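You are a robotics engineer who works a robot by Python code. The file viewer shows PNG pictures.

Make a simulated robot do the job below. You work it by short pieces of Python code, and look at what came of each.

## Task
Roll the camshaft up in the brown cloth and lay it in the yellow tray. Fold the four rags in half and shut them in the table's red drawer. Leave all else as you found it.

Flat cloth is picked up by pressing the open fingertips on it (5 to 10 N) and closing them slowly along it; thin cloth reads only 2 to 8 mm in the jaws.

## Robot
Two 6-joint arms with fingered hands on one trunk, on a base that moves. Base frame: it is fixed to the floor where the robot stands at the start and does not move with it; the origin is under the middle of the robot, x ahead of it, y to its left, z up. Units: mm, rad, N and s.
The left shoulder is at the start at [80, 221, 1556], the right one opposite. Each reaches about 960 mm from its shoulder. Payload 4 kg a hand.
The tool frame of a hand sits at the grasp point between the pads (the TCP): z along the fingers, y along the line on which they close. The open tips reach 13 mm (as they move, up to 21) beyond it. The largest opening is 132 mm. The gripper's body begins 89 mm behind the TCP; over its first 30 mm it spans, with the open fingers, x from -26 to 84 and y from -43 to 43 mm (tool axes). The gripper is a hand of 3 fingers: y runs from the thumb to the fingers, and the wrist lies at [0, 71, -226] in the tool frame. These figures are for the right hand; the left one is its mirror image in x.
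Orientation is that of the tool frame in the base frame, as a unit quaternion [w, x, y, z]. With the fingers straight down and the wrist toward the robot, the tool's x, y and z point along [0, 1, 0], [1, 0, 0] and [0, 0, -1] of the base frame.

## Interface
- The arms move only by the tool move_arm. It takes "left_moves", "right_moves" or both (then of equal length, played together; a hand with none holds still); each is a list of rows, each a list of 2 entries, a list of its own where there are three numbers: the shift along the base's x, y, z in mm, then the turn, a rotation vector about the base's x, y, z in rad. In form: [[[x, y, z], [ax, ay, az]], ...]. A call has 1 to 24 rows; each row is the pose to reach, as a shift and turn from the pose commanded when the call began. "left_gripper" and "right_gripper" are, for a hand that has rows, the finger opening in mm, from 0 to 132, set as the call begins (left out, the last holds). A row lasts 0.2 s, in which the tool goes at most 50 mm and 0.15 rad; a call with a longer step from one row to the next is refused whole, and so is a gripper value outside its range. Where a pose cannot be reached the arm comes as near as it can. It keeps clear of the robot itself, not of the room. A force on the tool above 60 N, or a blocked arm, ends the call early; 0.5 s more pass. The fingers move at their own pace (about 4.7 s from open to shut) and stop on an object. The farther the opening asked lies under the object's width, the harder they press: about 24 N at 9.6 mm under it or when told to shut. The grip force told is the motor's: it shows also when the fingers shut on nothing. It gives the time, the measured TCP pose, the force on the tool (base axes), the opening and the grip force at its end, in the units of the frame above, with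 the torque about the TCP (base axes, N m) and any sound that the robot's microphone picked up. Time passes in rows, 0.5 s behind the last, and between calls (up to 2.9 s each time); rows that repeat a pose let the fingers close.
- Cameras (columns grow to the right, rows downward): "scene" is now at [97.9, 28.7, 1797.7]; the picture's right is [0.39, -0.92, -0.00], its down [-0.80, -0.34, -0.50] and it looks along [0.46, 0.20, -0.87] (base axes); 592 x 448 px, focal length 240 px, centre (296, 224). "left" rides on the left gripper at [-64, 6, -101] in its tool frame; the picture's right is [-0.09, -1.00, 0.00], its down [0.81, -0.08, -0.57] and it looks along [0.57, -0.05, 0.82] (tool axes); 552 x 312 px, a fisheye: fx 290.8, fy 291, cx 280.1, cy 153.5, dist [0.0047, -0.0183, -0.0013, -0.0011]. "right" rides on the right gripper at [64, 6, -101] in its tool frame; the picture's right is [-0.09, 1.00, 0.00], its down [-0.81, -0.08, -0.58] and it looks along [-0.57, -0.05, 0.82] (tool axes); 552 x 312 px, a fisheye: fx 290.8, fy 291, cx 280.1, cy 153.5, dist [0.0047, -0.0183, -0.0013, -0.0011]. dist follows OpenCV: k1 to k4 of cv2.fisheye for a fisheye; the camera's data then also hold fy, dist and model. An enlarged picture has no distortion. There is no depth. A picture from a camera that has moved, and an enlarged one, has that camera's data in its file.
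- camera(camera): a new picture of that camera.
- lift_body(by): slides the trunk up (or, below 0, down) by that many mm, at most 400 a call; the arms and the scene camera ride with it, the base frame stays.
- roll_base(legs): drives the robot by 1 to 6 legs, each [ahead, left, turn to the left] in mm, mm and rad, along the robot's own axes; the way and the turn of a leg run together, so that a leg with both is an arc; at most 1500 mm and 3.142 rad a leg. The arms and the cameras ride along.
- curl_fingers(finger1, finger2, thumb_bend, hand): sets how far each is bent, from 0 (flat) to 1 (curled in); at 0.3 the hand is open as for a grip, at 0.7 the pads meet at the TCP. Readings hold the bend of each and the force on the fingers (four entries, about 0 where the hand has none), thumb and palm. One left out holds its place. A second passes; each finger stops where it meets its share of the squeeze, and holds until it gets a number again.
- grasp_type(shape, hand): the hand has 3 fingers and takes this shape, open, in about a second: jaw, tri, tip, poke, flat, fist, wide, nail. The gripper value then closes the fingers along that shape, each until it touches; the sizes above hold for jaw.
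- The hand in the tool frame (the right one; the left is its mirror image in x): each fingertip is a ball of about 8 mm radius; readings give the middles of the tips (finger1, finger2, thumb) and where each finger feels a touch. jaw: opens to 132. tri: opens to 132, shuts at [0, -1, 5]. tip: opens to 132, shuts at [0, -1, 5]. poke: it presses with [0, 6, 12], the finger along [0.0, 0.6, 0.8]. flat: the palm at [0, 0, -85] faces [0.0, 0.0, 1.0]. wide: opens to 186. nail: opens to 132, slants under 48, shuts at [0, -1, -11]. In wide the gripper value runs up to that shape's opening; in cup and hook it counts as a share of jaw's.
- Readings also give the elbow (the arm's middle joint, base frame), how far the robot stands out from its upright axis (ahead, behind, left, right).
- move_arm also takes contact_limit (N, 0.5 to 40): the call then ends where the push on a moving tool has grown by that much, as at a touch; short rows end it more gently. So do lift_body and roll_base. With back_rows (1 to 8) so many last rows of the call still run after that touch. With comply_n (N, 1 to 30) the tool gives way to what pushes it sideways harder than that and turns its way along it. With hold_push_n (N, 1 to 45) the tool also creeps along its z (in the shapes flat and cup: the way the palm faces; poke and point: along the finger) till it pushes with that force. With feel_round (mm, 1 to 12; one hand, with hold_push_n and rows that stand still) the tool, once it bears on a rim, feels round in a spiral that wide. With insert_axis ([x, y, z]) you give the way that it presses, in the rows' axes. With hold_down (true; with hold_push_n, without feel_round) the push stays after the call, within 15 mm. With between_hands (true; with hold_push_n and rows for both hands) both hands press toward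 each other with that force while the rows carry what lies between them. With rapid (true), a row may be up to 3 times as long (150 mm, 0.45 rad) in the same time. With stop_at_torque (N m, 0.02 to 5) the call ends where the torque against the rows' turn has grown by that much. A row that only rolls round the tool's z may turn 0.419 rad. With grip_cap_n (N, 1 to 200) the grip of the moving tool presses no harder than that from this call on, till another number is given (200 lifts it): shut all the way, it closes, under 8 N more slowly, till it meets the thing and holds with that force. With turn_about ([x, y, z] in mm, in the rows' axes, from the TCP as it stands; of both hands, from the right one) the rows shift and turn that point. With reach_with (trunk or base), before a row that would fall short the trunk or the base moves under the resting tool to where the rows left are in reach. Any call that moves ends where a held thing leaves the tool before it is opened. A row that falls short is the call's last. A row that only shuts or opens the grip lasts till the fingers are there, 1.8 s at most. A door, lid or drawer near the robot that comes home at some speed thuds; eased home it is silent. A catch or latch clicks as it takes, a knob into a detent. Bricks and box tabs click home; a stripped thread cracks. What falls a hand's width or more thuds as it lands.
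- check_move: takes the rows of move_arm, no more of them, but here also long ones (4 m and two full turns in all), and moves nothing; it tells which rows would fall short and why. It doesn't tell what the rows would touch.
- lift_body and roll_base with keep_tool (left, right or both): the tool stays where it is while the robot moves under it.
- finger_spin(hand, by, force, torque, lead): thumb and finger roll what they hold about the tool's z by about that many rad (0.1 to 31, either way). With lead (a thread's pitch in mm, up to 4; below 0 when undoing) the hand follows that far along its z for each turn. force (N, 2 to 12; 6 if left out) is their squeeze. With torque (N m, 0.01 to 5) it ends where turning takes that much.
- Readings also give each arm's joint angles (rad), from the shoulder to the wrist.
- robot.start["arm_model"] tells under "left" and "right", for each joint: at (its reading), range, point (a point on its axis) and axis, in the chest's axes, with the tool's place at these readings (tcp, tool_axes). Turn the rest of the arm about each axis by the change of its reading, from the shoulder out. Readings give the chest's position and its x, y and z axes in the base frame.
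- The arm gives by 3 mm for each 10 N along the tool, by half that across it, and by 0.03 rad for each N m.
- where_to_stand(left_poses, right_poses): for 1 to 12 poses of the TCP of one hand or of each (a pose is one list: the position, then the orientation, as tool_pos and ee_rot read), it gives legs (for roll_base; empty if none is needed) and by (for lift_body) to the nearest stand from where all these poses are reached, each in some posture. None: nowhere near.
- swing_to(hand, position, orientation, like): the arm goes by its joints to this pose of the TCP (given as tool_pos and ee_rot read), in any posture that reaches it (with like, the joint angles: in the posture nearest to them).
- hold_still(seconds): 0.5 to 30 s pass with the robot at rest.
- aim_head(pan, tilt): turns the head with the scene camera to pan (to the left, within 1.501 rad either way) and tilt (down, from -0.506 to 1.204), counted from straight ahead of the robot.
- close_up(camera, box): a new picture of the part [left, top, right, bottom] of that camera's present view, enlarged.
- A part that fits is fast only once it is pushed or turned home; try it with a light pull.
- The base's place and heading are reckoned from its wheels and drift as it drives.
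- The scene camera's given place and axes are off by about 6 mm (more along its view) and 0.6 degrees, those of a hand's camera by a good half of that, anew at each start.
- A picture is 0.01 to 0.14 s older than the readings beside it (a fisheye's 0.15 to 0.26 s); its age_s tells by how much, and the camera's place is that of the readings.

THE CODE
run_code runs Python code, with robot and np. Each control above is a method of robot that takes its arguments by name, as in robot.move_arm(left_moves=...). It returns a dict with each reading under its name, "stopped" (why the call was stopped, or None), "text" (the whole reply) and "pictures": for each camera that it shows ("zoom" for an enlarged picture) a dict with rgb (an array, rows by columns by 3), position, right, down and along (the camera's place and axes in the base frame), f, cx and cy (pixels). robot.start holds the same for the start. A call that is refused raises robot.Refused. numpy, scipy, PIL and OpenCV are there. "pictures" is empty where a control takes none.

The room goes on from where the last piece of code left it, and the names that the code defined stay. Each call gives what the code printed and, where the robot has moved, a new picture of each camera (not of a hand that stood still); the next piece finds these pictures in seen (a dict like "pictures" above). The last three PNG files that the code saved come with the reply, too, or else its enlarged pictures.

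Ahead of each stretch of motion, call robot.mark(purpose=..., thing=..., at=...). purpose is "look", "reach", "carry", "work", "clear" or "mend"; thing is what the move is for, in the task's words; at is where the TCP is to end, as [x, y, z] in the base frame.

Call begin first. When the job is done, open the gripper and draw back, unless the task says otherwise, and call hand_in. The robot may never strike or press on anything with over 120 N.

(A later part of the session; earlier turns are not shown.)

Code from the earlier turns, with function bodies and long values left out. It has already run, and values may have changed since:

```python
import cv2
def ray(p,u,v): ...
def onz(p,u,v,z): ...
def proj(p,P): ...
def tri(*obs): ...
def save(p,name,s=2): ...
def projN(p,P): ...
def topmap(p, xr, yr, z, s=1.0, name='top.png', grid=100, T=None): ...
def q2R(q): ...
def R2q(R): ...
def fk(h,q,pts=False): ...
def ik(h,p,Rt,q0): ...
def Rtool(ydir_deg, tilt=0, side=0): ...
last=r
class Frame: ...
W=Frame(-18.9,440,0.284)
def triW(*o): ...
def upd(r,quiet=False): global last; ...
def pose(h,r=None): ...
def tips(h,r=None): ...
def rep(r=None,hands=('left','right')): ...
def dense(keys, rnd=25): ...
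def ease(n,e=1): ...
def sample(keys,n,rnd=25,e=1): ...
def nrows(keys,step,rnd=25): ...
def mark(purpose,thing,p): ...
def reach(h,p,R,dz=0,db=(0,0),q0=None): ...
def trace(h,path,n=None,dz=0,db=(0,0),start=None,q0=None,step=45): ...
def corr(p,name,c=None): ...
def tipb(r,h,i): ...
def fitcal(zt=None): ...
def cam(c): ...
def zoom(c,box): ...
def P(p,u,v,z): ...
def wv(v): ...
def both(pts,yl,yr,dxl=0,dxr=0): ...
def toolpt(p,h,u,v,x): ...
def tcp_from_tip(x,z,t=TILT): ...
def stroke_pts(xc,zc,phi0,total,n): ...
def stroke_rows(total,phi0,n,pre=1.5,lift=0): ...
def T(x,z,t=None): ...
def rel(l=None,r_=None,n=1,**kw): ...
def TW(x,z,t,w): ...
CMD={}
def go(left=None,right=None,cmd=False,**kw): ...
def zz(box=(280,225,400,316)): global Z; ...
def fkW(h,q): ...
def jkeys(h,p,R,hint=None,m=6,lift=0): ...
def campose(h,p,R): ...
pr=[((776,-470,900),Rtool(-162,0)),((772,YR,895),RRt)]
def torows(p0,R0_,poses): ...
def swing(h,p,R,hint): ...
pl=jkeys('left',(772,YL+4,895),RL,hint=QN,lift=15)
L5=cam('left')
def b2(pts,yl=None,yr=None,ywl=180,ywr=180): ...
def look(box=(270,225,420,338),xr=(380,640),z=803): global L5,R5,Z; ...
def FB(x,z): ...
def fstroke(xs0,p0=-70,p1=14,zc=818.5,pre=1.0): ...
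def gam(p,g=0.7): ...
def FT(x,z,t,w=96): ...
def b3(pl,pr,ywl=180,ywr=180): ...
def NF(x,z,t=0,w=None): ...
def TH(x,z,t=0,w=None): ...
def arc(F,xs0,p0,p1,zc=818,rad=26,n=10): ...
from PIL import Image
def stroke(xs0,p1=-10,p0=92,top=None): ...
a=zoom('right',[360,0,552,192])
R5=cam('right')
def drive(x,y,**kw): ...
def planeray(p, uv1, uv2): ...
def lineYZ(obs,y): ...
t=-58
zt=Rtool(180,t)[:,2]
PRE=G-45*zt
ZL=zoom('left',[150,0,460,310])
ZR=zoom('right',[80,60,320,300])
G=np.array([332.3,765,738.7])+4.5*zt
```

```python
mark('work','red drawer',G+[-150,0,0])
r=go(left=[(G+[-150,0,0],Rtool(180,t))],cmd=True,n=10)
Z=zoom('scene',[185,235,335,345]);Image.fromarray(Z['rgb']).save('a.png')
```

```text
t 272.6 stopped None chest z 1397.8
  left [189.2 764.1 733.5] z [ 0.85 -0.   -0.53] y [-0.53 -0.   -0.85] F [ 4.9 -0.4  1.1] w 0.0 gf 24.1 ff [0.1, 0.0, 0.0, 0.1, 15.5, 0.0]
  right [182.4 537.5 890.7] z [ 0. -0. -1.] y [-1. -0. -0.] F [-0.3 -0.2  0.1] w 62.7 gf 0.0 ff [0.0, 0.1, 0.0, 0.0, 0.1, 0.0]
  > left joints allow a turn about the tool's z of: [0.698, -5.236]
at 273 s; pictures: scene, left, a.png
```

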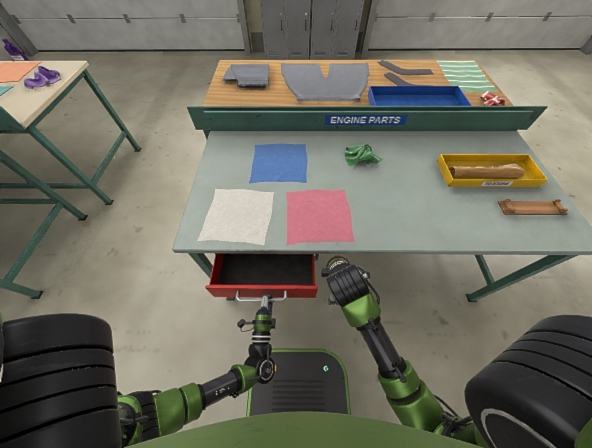

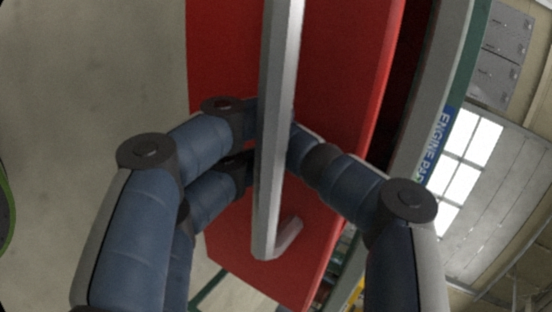

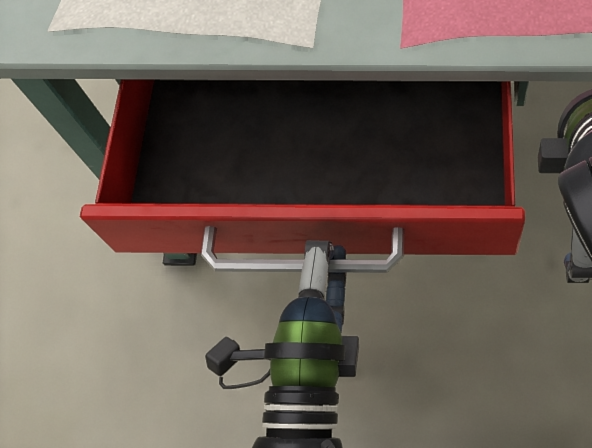

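```python
mark('work','red drawer',G+[-280,0,0])
r=upd(robot.roll_base(legs=[[-130,1.5,0]],contact_limit=10))
for k in ('left','right'): CMD[k]=pose(k)
print(W.w(last['chest position']),last['robot x, y, heading'])
Z=zoom('scene',[185,205,335,318]);Image.fromarray((255*(Z['rgb']/255.)**0.7).astype('uint8')).save('a.png')
```

```text
t 277.7 stopped None chest z 1397.9
  left [ 60.5 765.5 733.5] z [ 0.85 -0.   -0.53] y [-0.53 -0.   -0.85] F [ 2.5 -0.6  1.1] w 0.0 gf 23.9 ff [0.0, 0.0, 0.0, 0.0, 0.0, 0.0]
  right [ 55.2 538.7 890.6] z [ 0. -0. -1.] y [-1.   -0.01 -0.  ] F [0.5 0.4 0.3] w 62.7 gf 0.0 ff [0.1, 0.0, 0.0, 0.1, 0.1, 0.1]
[-297.296  643.165 1397.9  ] [-486.6, 971.6, 0.302]
at 278 s; pictures: scene, right, left, a.png
```

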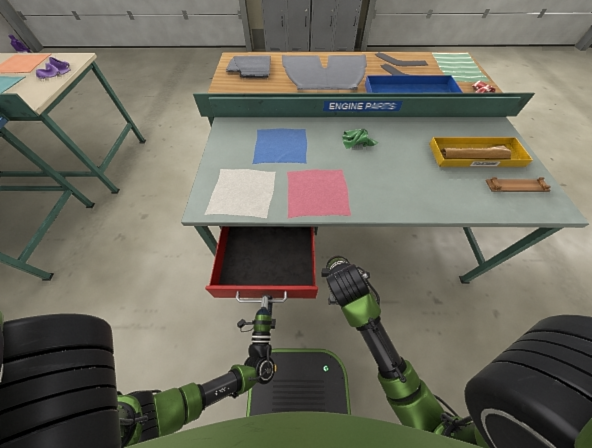

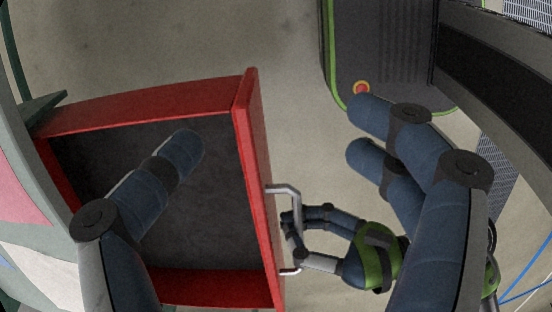

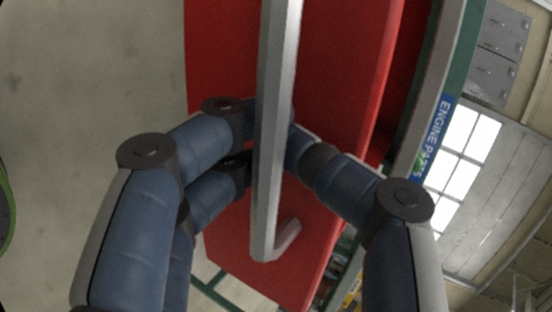

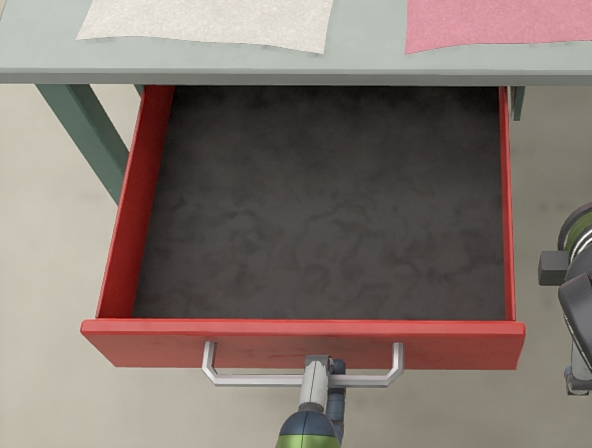

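```python
p,R=pose('left')
mark('clear','red drawer',(55,752,890))
r=go(left=[(p+[-3,0,1.5],Rtool(180,t))],n=3,lg=34,quiet=True)
p1=p-45*zt
r=go(left=[(p1,Rtool(180,t)),((20,758,830),Rtool(180,-30)),((55,752,890),Rtool(180,0))],cmd=True,n=13,rnd=20,lg=46)
Z=zoom('scene',[185,205,335,318]);ZR=zoom('right',[20,40,292,312]);ZL=zoom('left',[270,0,552,282])
for n,z in (('a',Z),('b',ZR),('c',ZL)): Image.fromarray((255*(z['rgb']/255.)**0.7).astype('uint8')).save(n+'.png')
```

```text
t 282.2 stopped None chest z 1397.8
  left [ 54.  751.5 890.8] z [-0. -0. -1.] y [-1.  0.  0.] F [-0.5  0.9  0.3] w 46.0 gf 0.1 ff [0.0, 0.0, 0.1, 0.0, 0.0, 0.1]
  right [ 54.5 538.6 890.8] z [ 0.01 -0.   -1.  ] y [-1.   -0.01 -0.01] F [0.6 0.5 0. ] w 62.7 gf 0.1 ff [0.1, 0.0, 0.0, 0.1, 0.1, 0.0]
  > left joints allow a turn about the tool's z of: [0.175, -1.047]
at 282 s; pictures: scene, left, a.png, b.png, c.png
```

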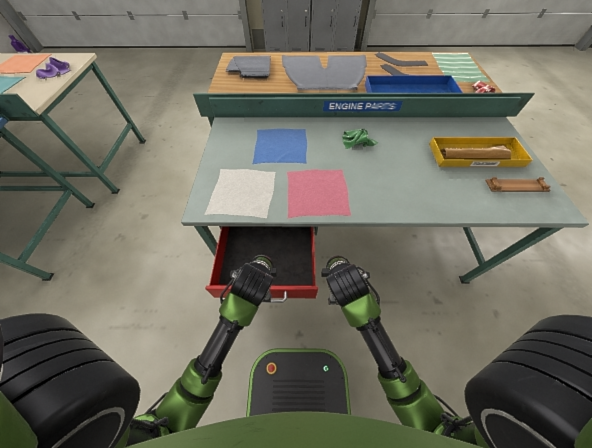

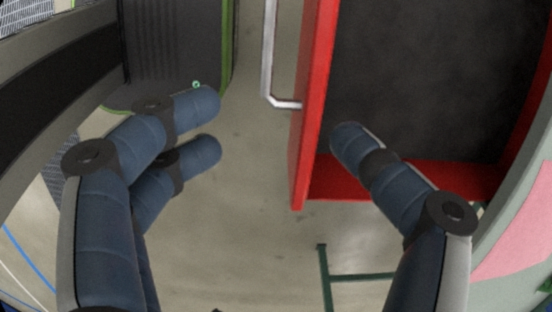

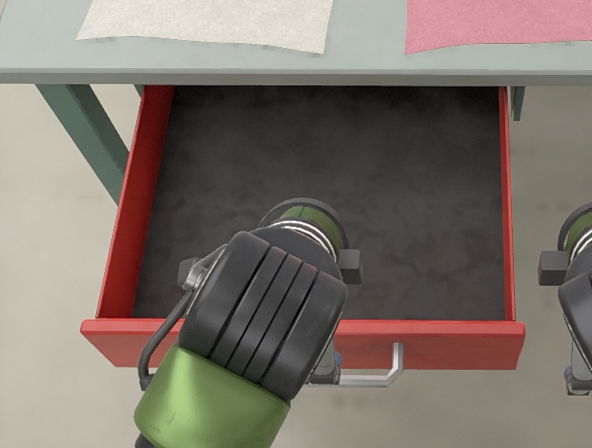

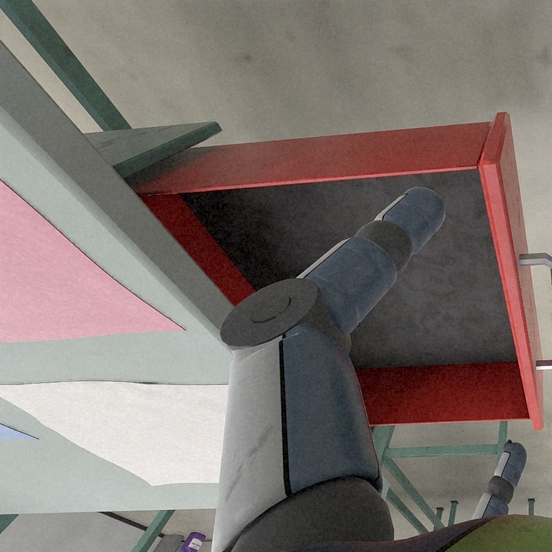

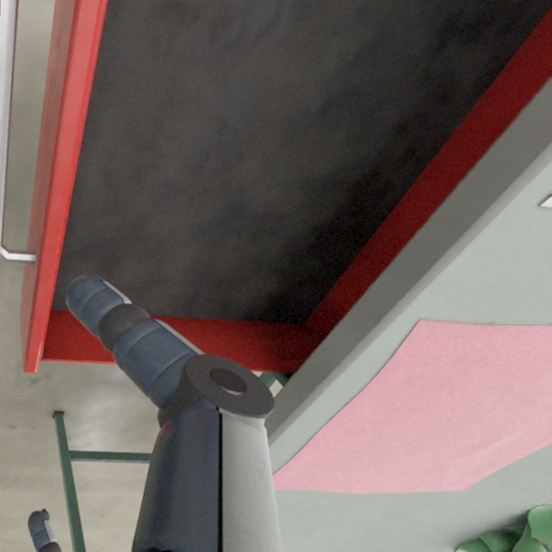

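```python
def lineXZ(obs,x):
    A=[];B=[]
    for p,u1,u2 in obs:
        n,c=planeray(p,u1,u2);A.append([n[1],n[2]]);B.append(n@c-n[0]*x)
    return np.round(np.linalg.lstsq(np.array(A),np.array(B),rcond=None)[0],1)
print('left floor edge',lineXZ([(Z,(174,90),(134,315)),(ZR,(365,368),(515,362))],230))
print('right floor edge',lineXZ([(Z,(498,90),(505,315)),(ZL,(160,318),(300,324))],230))
print('right top edge',lineXZ([(Z,(506,90),(512,315)),(ZL,(50,360),(180,365)),(ZR,(150,195),(475,168))],230))
print('left top edge',lineXZ([(Z,(146,90),(100,315)),(ZR,(372,425),(525,420))],230))
for z in (665,672): print(z,'back floor',np.round(P(ZL,303,324,z)),np.round(P(ZL,540,20,z)),np.round(P(ZR,185,198,z)),np.round(P(ZR,250,287,z)))
print('front top inner',np.round(P(Z,300,321,767)),np.round(P(Z,100,319,767)),np.round(P(Z,515,322,767)),np.round(P(ZL,78,170,767)),'outer',np.round(P(Z,300,333,767)))
print('table edge',np.round(P(Z,20,68,800)),np.round(P(Z,580,70,800)))
ZP=zoom('scene',[195,120,365,225])
topmap(ZP,(340,1020),(380,1100),801,1.4,'a.png',T=W.b,grid=20)
```

```text
left floor edge [982.5 671.4]
right floor edge [591. 668.]
right top edge [589.9 752.3]
left top edge [984.  760.7]
665 back floor [452. 598. 665.] [449. 894. 665.] [458. 643. 665.] [466. 787. 665.]
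672 back floor [443. 602. 672.] [441. 892. 672.] [449. 639. 672.] [457. 780. 672.]
front top inner [ 94. 790. 767.] [ 93. 980. 767.] [ 96. 587. 767.] [ 97. 775. 767.] outer [ 82. 789. 767.]
table edge [ 355. 1110.  800.] [358. 512. 800.]
at 282 s; pictures: a.png
```

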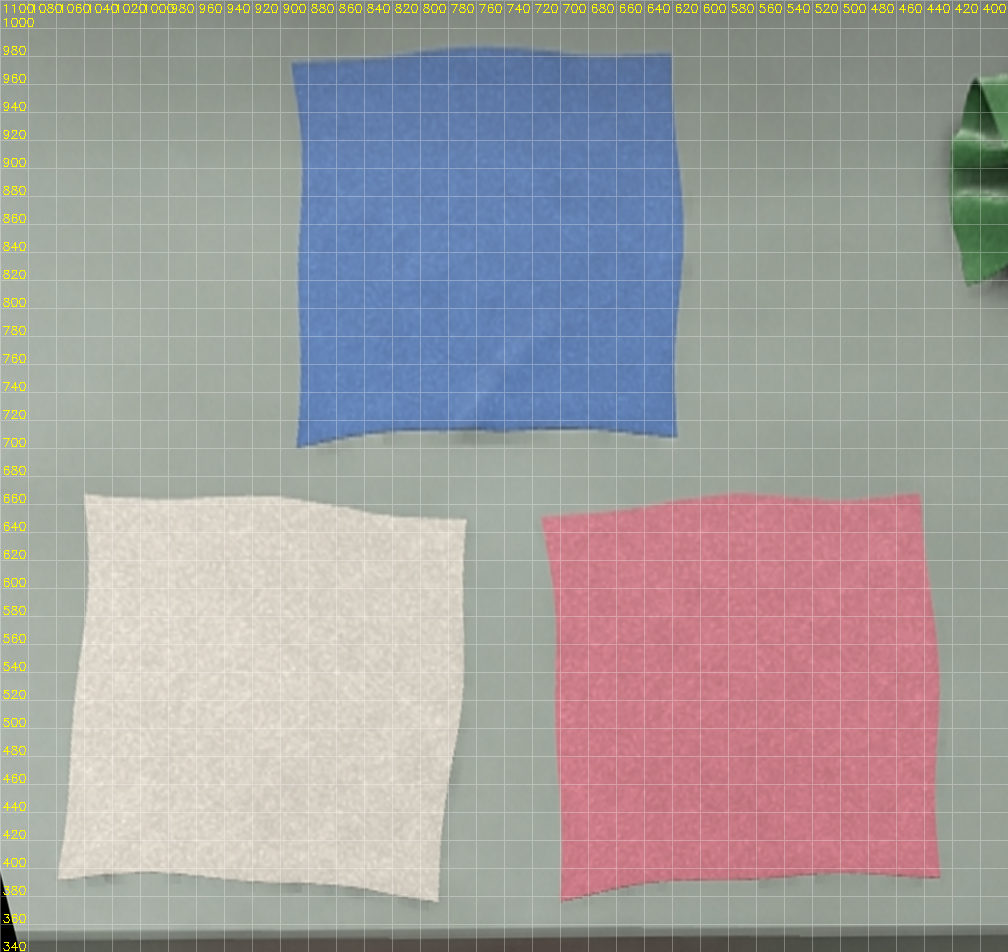

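```python
mark('reach','pink rag',(522,570,815))
drive(-125,572)
ZP=zoom('scene',[225,160,365,270])
im=topmap(ZP,(340,720),(380,760),801,2.4,'a.png',T=W.b,grid=20)
def segment(im,xr,yr,s,seed,tol=28):
    lab=cv2.cvtColor(cv2.GaussianBlur(im,(5,5),0),cv2.COLOR_RGB2LAB).astype(float)
    r,c=int((xr[1]-seed[0])*s),int((yr[1]-seed[1])*s)
    ref=lab[r-8:r+8,c-8:c+8].reshape(-1,3).mean(0)
    d=np.linalg.norm((lab-ref)*[0.35,1,1],axis=2)
    m=(d<tol).astype('uint8');m=cv2.morphologyEx(m,cv2.MORPH_OPEN,np.ones((3,3)))
    n,l=cv2.connectedComponents(m);m=(l==l[r,c]).astype('uint8')
    cs=max(cv2.findContours(m,cv2.RETR_EXTERNAL,cv2.CHAIN_APPROX_NONE)[0],key=len)[:,0]
    C=np.c_[xr[1]-cs[:,1]/s,yr[1]-cs[:,0]/s];return C,cv2.contourArea(cs)/s/s
def corners(C):
    o={}
    for k,d in (('NL',(-1,1)),('NR',(-1,-1)),('FL',(1,1)),('FR',(1,-1))): o[k]=C[np.argmax(C@np.array(d))]
    return o
C,A=segment(im,(340,720),(380,760),2.4,(520,570),20);K=corners(C);print({k:np.round(v,1) for k,v in K.items()},A**.5)
```

```text
t 284.5 stopped None chest z 1397.8
  left [227.  681.3 890.7] z [ 0. -0. -1.] y [-1.  0. -0.] F [-0.1  0.6  0.5] w 46.0 gf 0.0 ff [0.0, 0.0, 0.1, 0.0, 0.0, 0.0]
  right [227.1 468.  891.1] z [ 0.01 -0.   -1.  ] y [-1.   -0.01 -0.01] F [ 0.4  0.5 -0.4] w 62.7 gf 0.1 ff [0.1, 0.0, 0.0, 0.1, 0.1, 0.1]
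chest [-126.1  572.2 1397.8] hd 0.014
{'NL': array([375.4, 702.1]), 'NR': array([392.5, 431.7]), 'FL': array([648.3, 715.8]), 'FR': array([665.8, 445.8])} 270.57551831440907
at 284 s; pictures: scene, right, left, a.png
```

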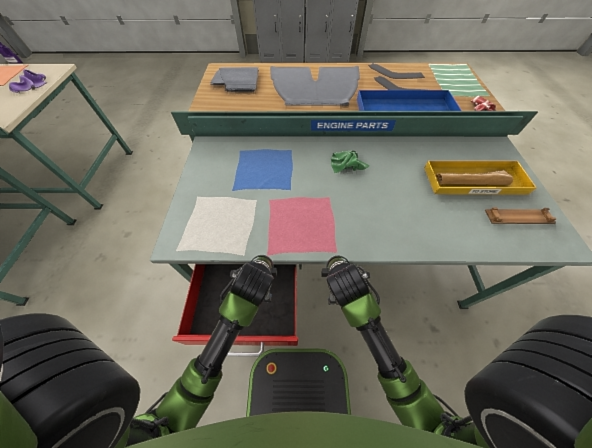

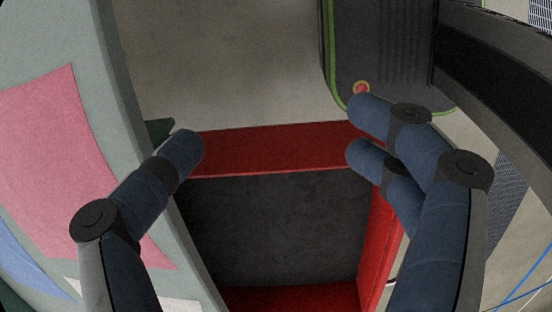

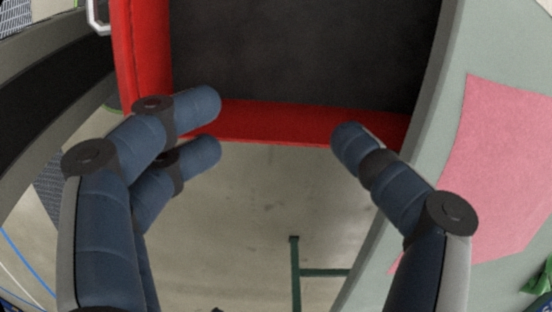

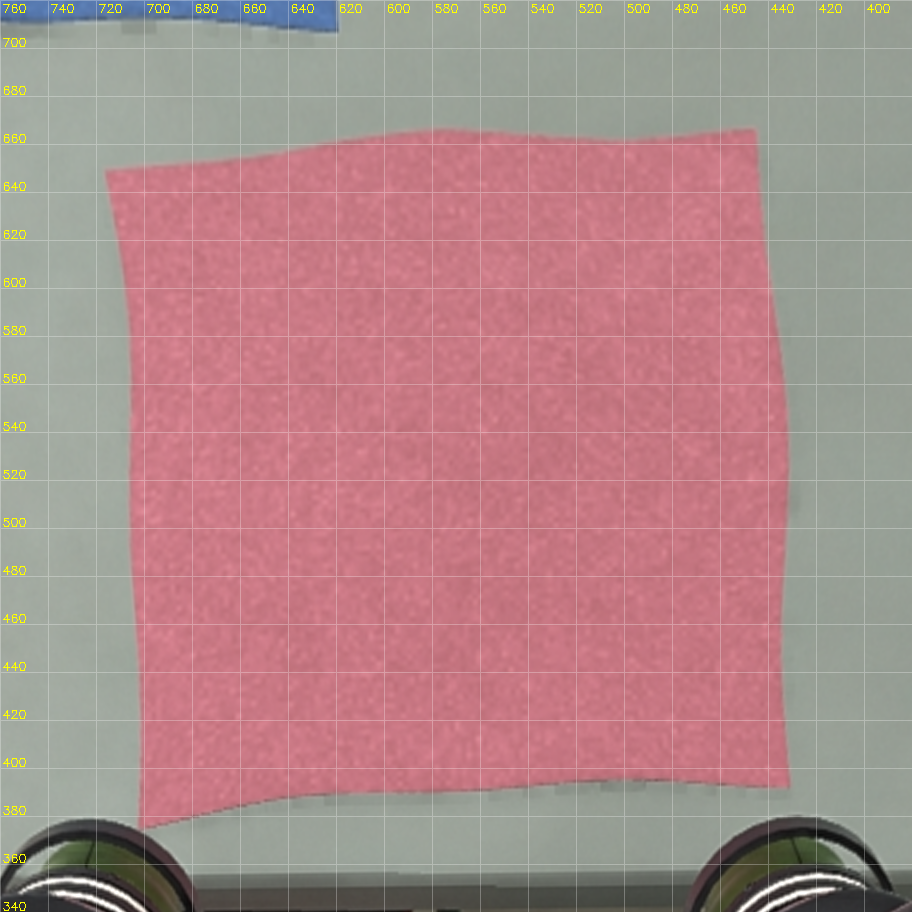

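```python
from matplotlib.path import Path as MPath
def foldline(C):
    K=corners(C);ml=(K['NL']+K['FL'])/2;mr=(K['NR']+K['FR'])/2
    c=(ml+mr)/2;a0=np.degrees(np.arctan2(*(ml-mr)[::-1]))-90
    from scipy.spatial import cKDTree
    from scipy.optimize import minimize
    T=cKDTree(C)
    def f(v):
        n=np.array([np.cos(np.radians(v[1])),np.sin(np.radians(v[1]))]);M=C-2*np.outer((C-c)@n-v[0],n)
        return (T.query(M[::4])[0]**2).mean()
    v=minimize(f,[0,a0],method='Nelder-Mead').x
    off,a=v[0]/2,(a0+v[1])/2
    n=np.array([np.cos(np.radians(a)),np.sin(np.radians(a))]);u=np.array([-n[1],n[0]]);c=c+off*n
    near=C[np.abs((C-c)@n)<25];s=(near-c)@u
    sl,sr=np.median(s[s>0]),np.median(s[s<0])
    print('corner angle',round(a0,1),'fit',np.round(v,1),'edges',round(sl,1),round(sr,1))
    return c,a,u,sl,sr
def pinchpts(C,inset=28):
    c,a,u,sl,sr=foldline(C);return c+u*(sl-inset),c+u*(sr+inset),a
pl,pr,a=pinchpts(C);print(pl,pr,a)
Ra=Rtool(180+a,0)
r=go(left=[((440,pl[1],885),Rtool(180+a*.7)),((*pl,845),Ra)],right=[((450,pr[1],885),Rtool(180+a*.7)),((*pr,845),Ra)],cmd=True,lg=46,rg=46,rnd=50)
def handmaps(xr,yr,z,s=2.2):
    global L5,R5
    L5=cam('left');R5=cam('right')
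    iL=topmap(L5,xr,yr,z,s,'b.png',T=W.b,grid=20);b1=np.array(Image.open('b.png'))
    iR=topmap(R5,xr,yr,z,s,'b.png',T=W.b,grid=20);b2=np.array(Image.open('b.png'))
    Image.fromarray(np.concatenate([b1,b2],1)).save('b.png');return iL,iR
iL,iR=handmaps((340,720),(400,740),801,2)
```

```text
Traceback (most recent call last):
  File "code125", line 1, in <module>
    from matplotlib.path import Path as MPath
ModuleNotFoundError: No module named 'matplotlib'
at 284 s; pictures: none, as the robot has not moved
```

```python
def foldline(C):
    K=corners(C);ml=(K['NL']+K['FL'])/2;mr=(K['NR']+K['FR'])/2
    c=(ml+mr)/2;a0=np.degrees(np.arctan2(*(ml-mr)[::-1]))-90
    from scipy.spatial import cKDTree
    from scipy.optimize import minimize
    T=cKDTree(C)
    def f(v):
        n=np.array([np.cos(np.radians(v[1])),np.sin(np.radians(v[1]))]);M=C-2*np.outer((C-c)@n-v[0],n)
        return (T.query(M[::4])[0]**2).mean()
    v=minimize(f,[0,a0],method='Nelder-Mead',options=dict(initial_simplex=[[0,a0],[3,a0],[0,a0+1]])).x
    off,a=v[0]/2,(a0+v[1])/2
    n=np.array([np.cos(np.radians(a)),np.sin(np.radians(a))]);u=np.array([-n[1],n[0]]);c=c+off*n
    near=C[np.abs((C-c)@n)<25];s=(near-c)@u
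    sl,sr=np.median(s[s>0]),np.median(s[s<0])
    print('corner angle',round(a0,1),'fit',np.round(v,1),'edges',round(sl,1),round(sr,1))
    return c,a,u,sl,sr
def pinchpts(C,inset=28):
    c,a,u,sl,sr=foldline(C);return c+u*(sl-inset),c+u*(sr+inset),a
pl,pr,a=pinchpts(C);print(pl,pr,a)
Ra=Rtool(180+a,0)
def handmaps(xr,yr,z,s=2.2):
    global L5,R5
    L5=cam('left');R5=cam('right')
    iL=topmap(L5,xr,yr,z,s,'b.png',T=W.b,grid=20);b1=np.array(Image.open('b.png'))
    iR=topmap(R5,xr,yr,z,s,'b.png',T=W.b,grid=20);b2=np.array(Image.open('b.png'))
    Image.fromarray(np.concatenate([b1,b2],1)).save('b.png');return iL,iR
assert abs(a-3.5)<1.5 and abs(pl[0]-515)<6
r=go(left=[((440,pl[1],885),Rtool(180+a*.7)),((*pl,850),Ra)],right=[((450,pr[1],885),Rtool(180+a*.7)),((*pr,850),Ra)],cmd=True,lg=46,rg=46,rnd=50)
iL,iR=handmaps((340,720),(400,740),801,2)
```

```text
corner angle 3.7 fit [4.7 2.8] edges 132.1 -142.6
[516.943 677.953] [529.338 459.615] 3.249189809643888
t 286.9 stopped None chest z 1397.8
  left [517.4 677.5 850. ] z [ 0.  0. -1.] y [-1.   -0.05  0.  ] F [-0.5  0.6  0.8] w 46.0 gf 0.0 ff [0.0, 0.1, 0.0, 0.0, 0.0, 0.0]
  right [529.4 459.5 849.4] z [-0.01 -0.   -1.  ] y [-1.   -0.05  0.01] F [-0.8  0.4  0.2] w 45.8 gf 0.1 ff [0.0, 0.1, 0.0, 0.1, 0.0, 0.0]
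  > left joints allow a turn about the tool's z of: [0.0, -2.618]
  > right joints allow a turn about the tool's z of: [2.443, 0.0]
at 287 s; pictures: scene, right, left, b.png
```

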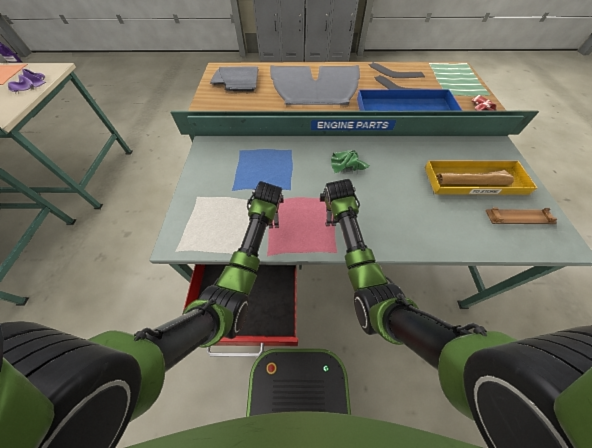

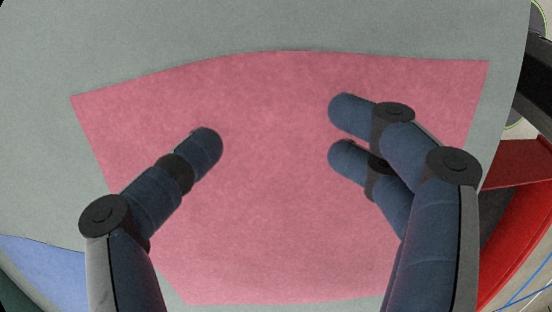

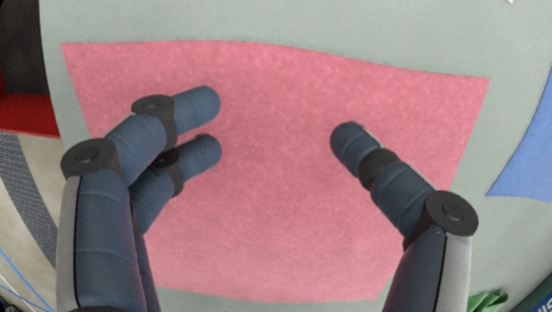

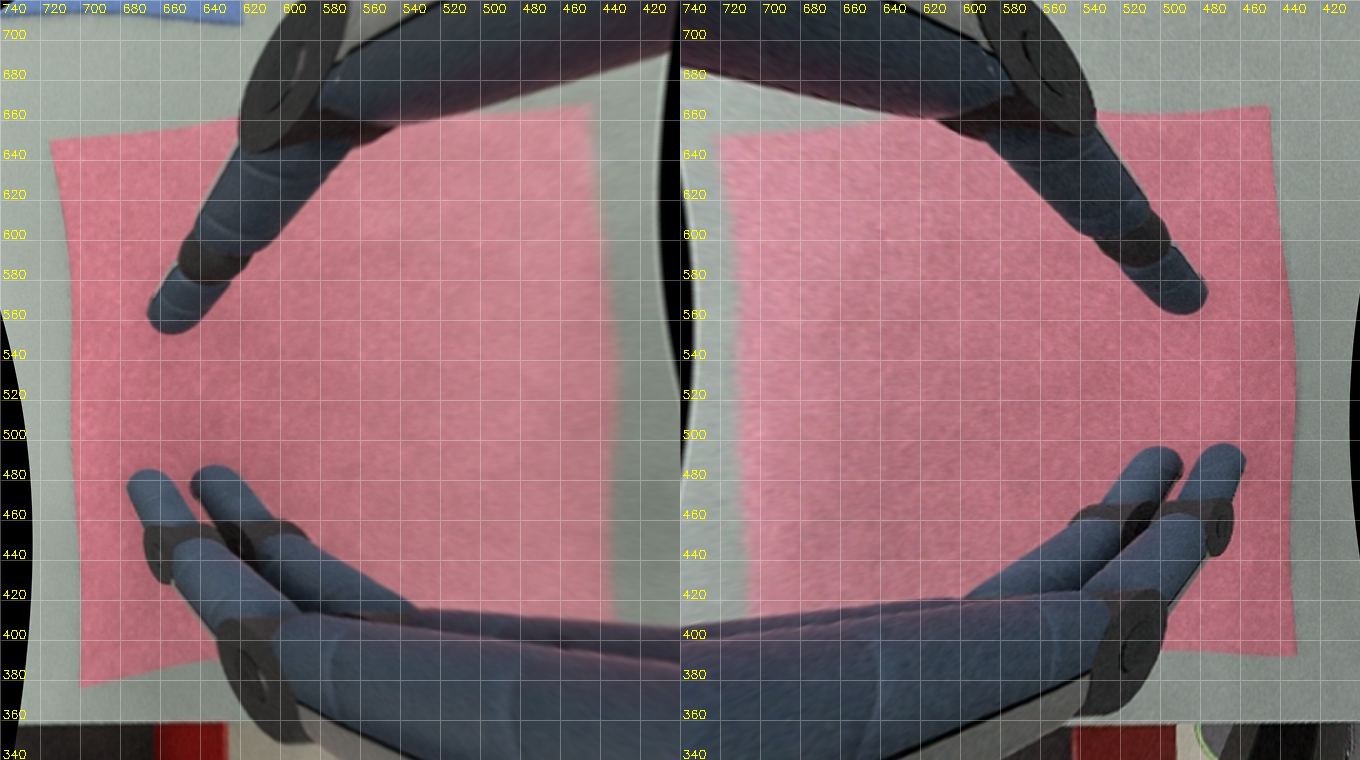

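```python
def pinch2(pl,pr,Rl,Rr,z=815.5,F=7,nclose=10):
    go(left=[((*pl,z),Rl)],right=[((*pr,z),Rr)],cmd=True,step=14,quiet=True)
    rel((0,0,0),(0,0,0),2,hold_push_n=F)
    r=rel((0,0,0),(0,0,0),nclose,hold_push_n=F,left_gripper=0,right_gripper=0)
    for k in ('left','right'): CMD[k]=pose(k)
    return r
mark('work','pink rag',(523,569,815))
r=pinch2(pl,pr,Ra,Ra)
print(tips('left'),tips('right'))
iL,iR=handmaps((340,720),(400,740),801,2)
```

```text
t 288.8 stopped None chest z 1398.0
  left [517.4 677.7 815. ] z [ 0.  0. -1.] y [-1.   -0.05 -0.  ] F [-0.4  1.4  5.7] w 46.0 gf 0.1 ff [0.0, 0.2, 0.0, 0.0, 0.0, 0.0]
  right [529.8 459.2 815.1] z [-0. -0. -1.] y [-1.   -0.05  0.  ] F [ 0.5 -0.1  5. ] w 46.4 gf 0.0 ff [0.0, 0.0, 0.1, 0.0, 0.0, 0.0]
  > left joints allow a turn about the tool's z of: [0.175, -1.92]
  > right joints allow a turn about the tool's z of: [1.92, 0.0]
t 293.8 stopped None chest z 1397.9
  left [518.4 677.2 814.9] z [ 0.01 -0.   -1.  ] y [-1.   -0.05 -0.01] F [-0.1 -1.   8.4] w 0.0 gf 24.0 ff [0.0, 0.1, 0.0, 0.0, 0.1, 0.0]
  right [530.9 460.5 814.9] z [ 0. -0. -1.] y [-1.   -0.05 -0.  ] F [0.4 2.3 5.6] w 0.0 gf 24.2 ff [0.0, 0.0, 0.0, 0.0, 0.0, 0.0]
  > left joints allow a turn about the tool's z of: [0.175, -1.92]
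  > right joints allow a turn about the tool's z of: [1.92, 0.0]
[[511.115 688.89  809.924]
 [514.09  664.712 809.898]
 [527.632 677.444 810.963]] [[528.864 448.36  809.598]
 [527.695 471.731 809.887]
 [539.434 460.151 811.824]]
at 294 s; pictures: scene, right, left, b.png
```

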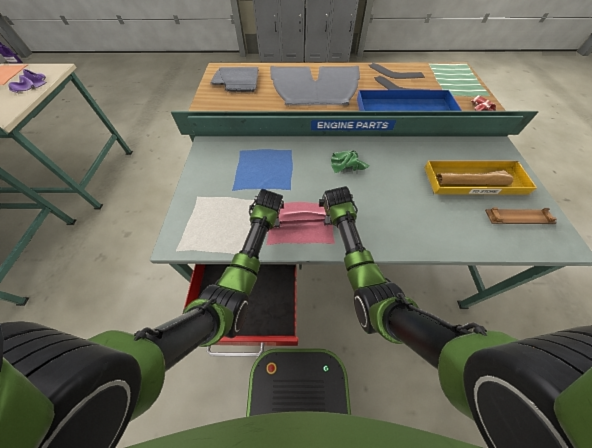

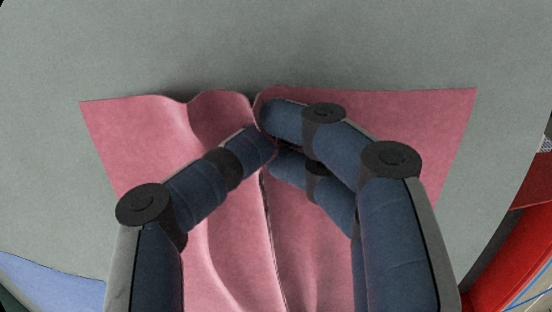

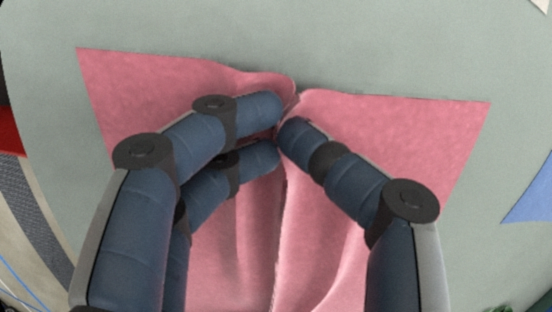

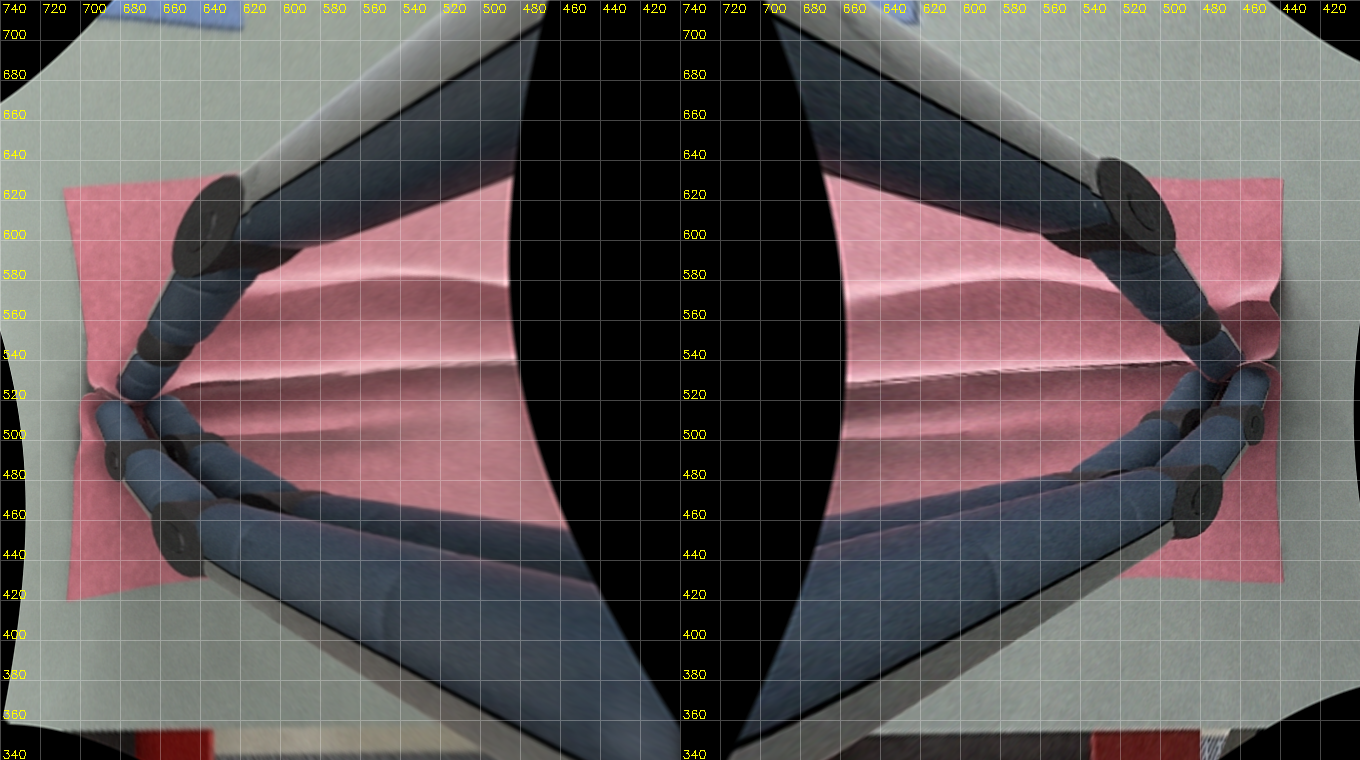

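```python
mark('carry','pink rag',(300,572,960))
pL,pR=pose('left')[0],pose('right')[0];half=np.linalg.norm((pL-pR)[:2])/2;print(half)
R0=Rtool(180,0)
r=go(left=[((pL[0],pL[1],860),Ra),((pL[0]-5,pL[1]+1,950),Ra),((490,572+half+1,965),R0)],right=[((pR[0],pR[1],860),Ra),((pR[0]-8,pR[1],950),Ra),((490,572-half-1,965),R0)],cmd=True,step=20,rnd=25)
Z=zoom('scene',[250,160,360,243]);Image.fromarray(Z['rgb']).save('a.png')
a_=cam('left');b_=cam('right');Image.fromarray(np.concatenate([a_['rgb'],b_['rgb']],0)).save('b.png')
```

```text
108.51905362654058
t 296.2 stopped None chest z 1397.8
  left [489.3 681.6 960.5] z [-0.01  0.   -1.  ] y [-1.   -0.    0.01] F [-0.2 -1.9  0.5] w 0.0 gf 24.1 ff [0.0, 0.0, 0.0, 0.1, 0.1, 0.0]
  right [489.1 462.1 961. ] z [-0.  0. -1.] y [-1.   -0.01  0.  ] F [ 0.1  2.7 -0.3] w 0.0 gf 23.7 ff [0.0, 0.0, 0.1, 0.1, 0.0, 0.0]
  > left joints allow a turn about the tool's z of: [0.0, -1.396]
  > right joints allow a turn about the tool's z of: [1.396, 0.0]
at 297 s; pictures: scene, right, left, a.png, b.png
```

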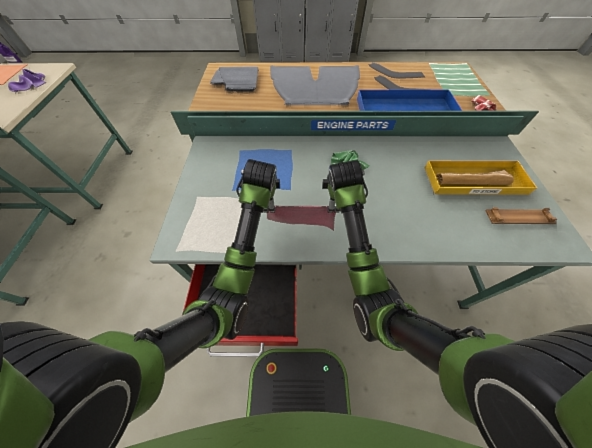

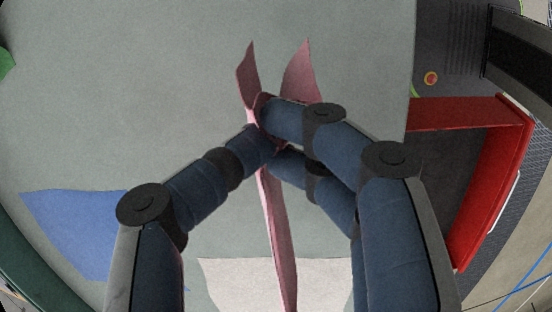

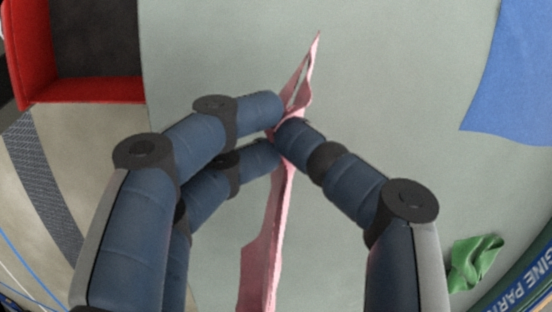

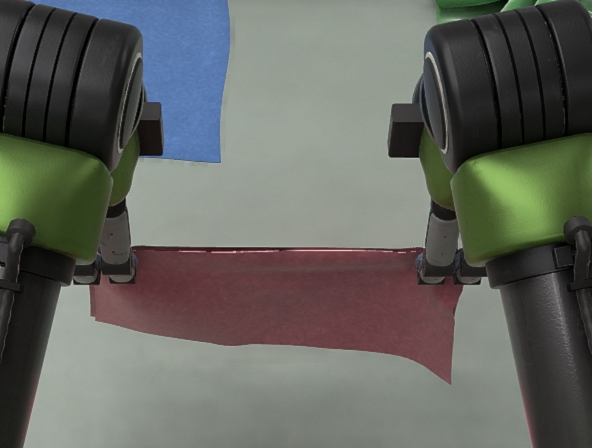

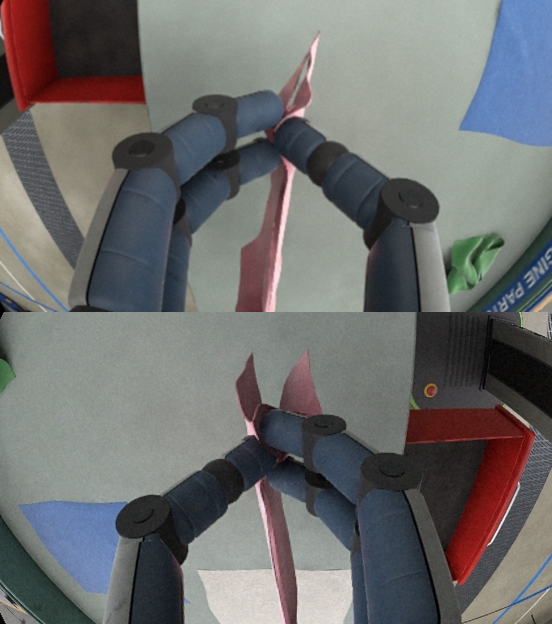

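```python
print('near right corner',triW((Z,451,385),(b_,308,39)))
print('left corner',triW((Z,96,321),(a_,319,31)))
for x in (480,490): 
    for u,v in ((230,345),(330,346),(400,355)):
        a0=P(Z,u,v,0);c=W.w(Z['position']);print(x,np.round(c+(a0-c)*(x-c[0])/(a0[0]-c[0])))
print('far right corner ray',[np.round(P(b_,252,40,z)) for z in (830,840,850)])
```

```text
near right corner (array([462.   , 445.377, 845.186]), array([0.6, 0.6]))
left corner (array([517.155, 705.829, 840.101]), array([0.3, 0.3]))
480 [480. 604. 867.]
480 [480. 532. 867.]
480 [480. 482. 856.]
490 [490. 604. 851.]
490 [490. 532. 851.]
490 [490. 480. 840.]
far right corner ray [array([506., 446., 830.]), array([505., 444., 840.]), array([504., 442., 850.])]
at 297 s; pictures: none, as the robot has not moved
```

```python
H2=half+0.5
def two(pts,yc,h=None,yaw=180):
    h=H2 if h is None else h
    return dict(left=[((x,yc+h,z),Rtool(yaw,t)) for x,z,t in pts],right=[((x,yc-h,z),Rtool(yaw,t)) for x,z,t in pts])
mark('carry','pink rag',(278,787,693))
r=go(**two([(320,960,0),(185,925,0)],572),cmd=True,step=35,rnd=60,quiet=True)
drive(-172,787)
Z=zoom('scene',[216,215,376,335]);Image.fromarray(Z['rgb']).save('a.png')
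topmap(Z,(40,400),(560,1020),767,2,'b.png',T=W.b,grid=20);
```

```text
t 301.8 stopped None chest z 1397.8
  left [138.2 897.7 921.2] z [-0.01  0.   -1.  ] y [-1.   -0.01  0.01] F [ 0.2 -1.9  0.4] w 0.0 gf 24.1 ff [0.0, 0.0, 0.0, 0.0, 0.1, 0.0]
  right [138.9 678.6 921.7] z [-0.  0. -1.] y [-1.   -0.01  0.  ] F [-0.3  2.1 -0.7] w 0.0 gf 24.5 ff [0.0, 0.1, 0.0, 0.0, 0.1, 0.1]
chest [-171.   788.3 1397.8] hd 0.014
at 302 s; pictures: scene, right, left, a.png, b.png
```

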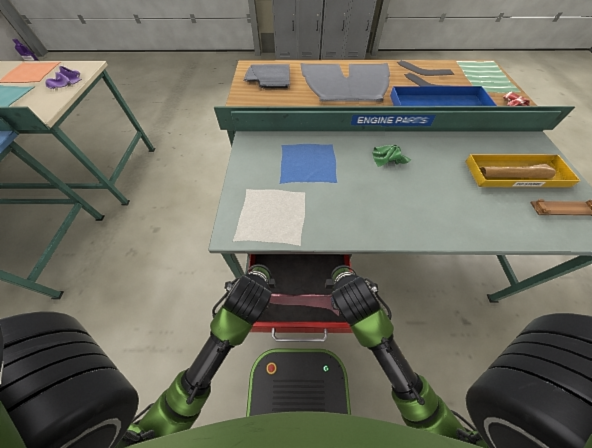

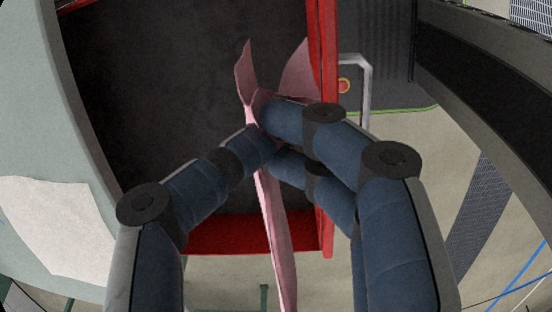

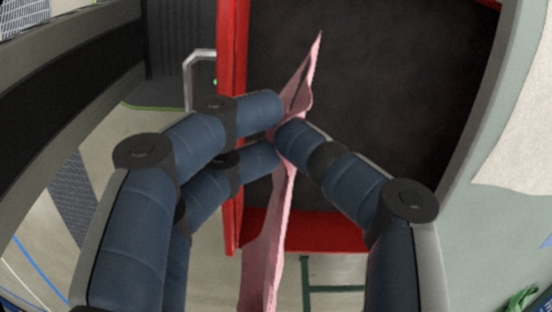

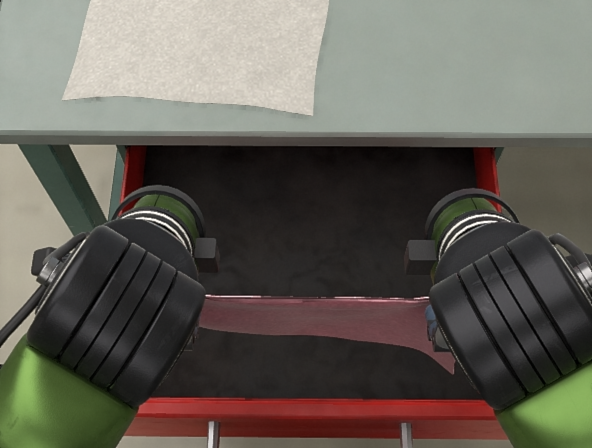

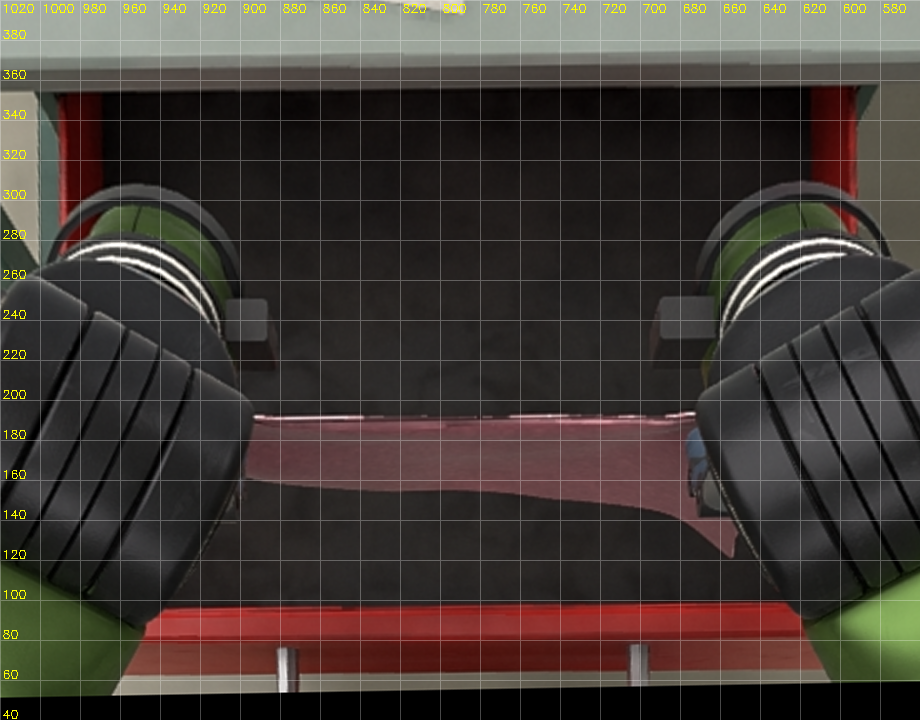

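```python
YD=790
r=go(**two([(131,830,0),(131,798,0),(182,772,0),(250,708,0),(276,695,0)],YD),cmd=True,step=17,rnd=12)
Z=zoom('scene',[216,215,376,335]);Image.fromarray(Z['rgb']).save('a.png')
iL,iR=handmaps((80,380),(620,960),672,2)
```

```text
t 306.8 stopped None chest z 1397.8
  left [276.4 897.8 694.9] z [-0.  0. -1.] y [-1.  0.  0.] F [-0.6 -0.5  0.3] w 0.0 gf 23.5 ff [0.1, 0.0, 0.0, 0.0, 0.0, 0.0]
  right [276.7 680.  694.5] z [ 0.  0. -1.] y [-1.  0. -0.] F [-0.7  1.8  0.1] w 0.0 gf 23.3 ff [0.0, 0.0, 0.1, 0.0, 0.0, 0.1]
  > left joints allow a turn about the tool's z of: [0.175, -5.934]
  > right joints allow a turn about the tool's z of: [5.76, -0.175]
at 307 s; pictures: scene, right, left, a.png, b.png
```

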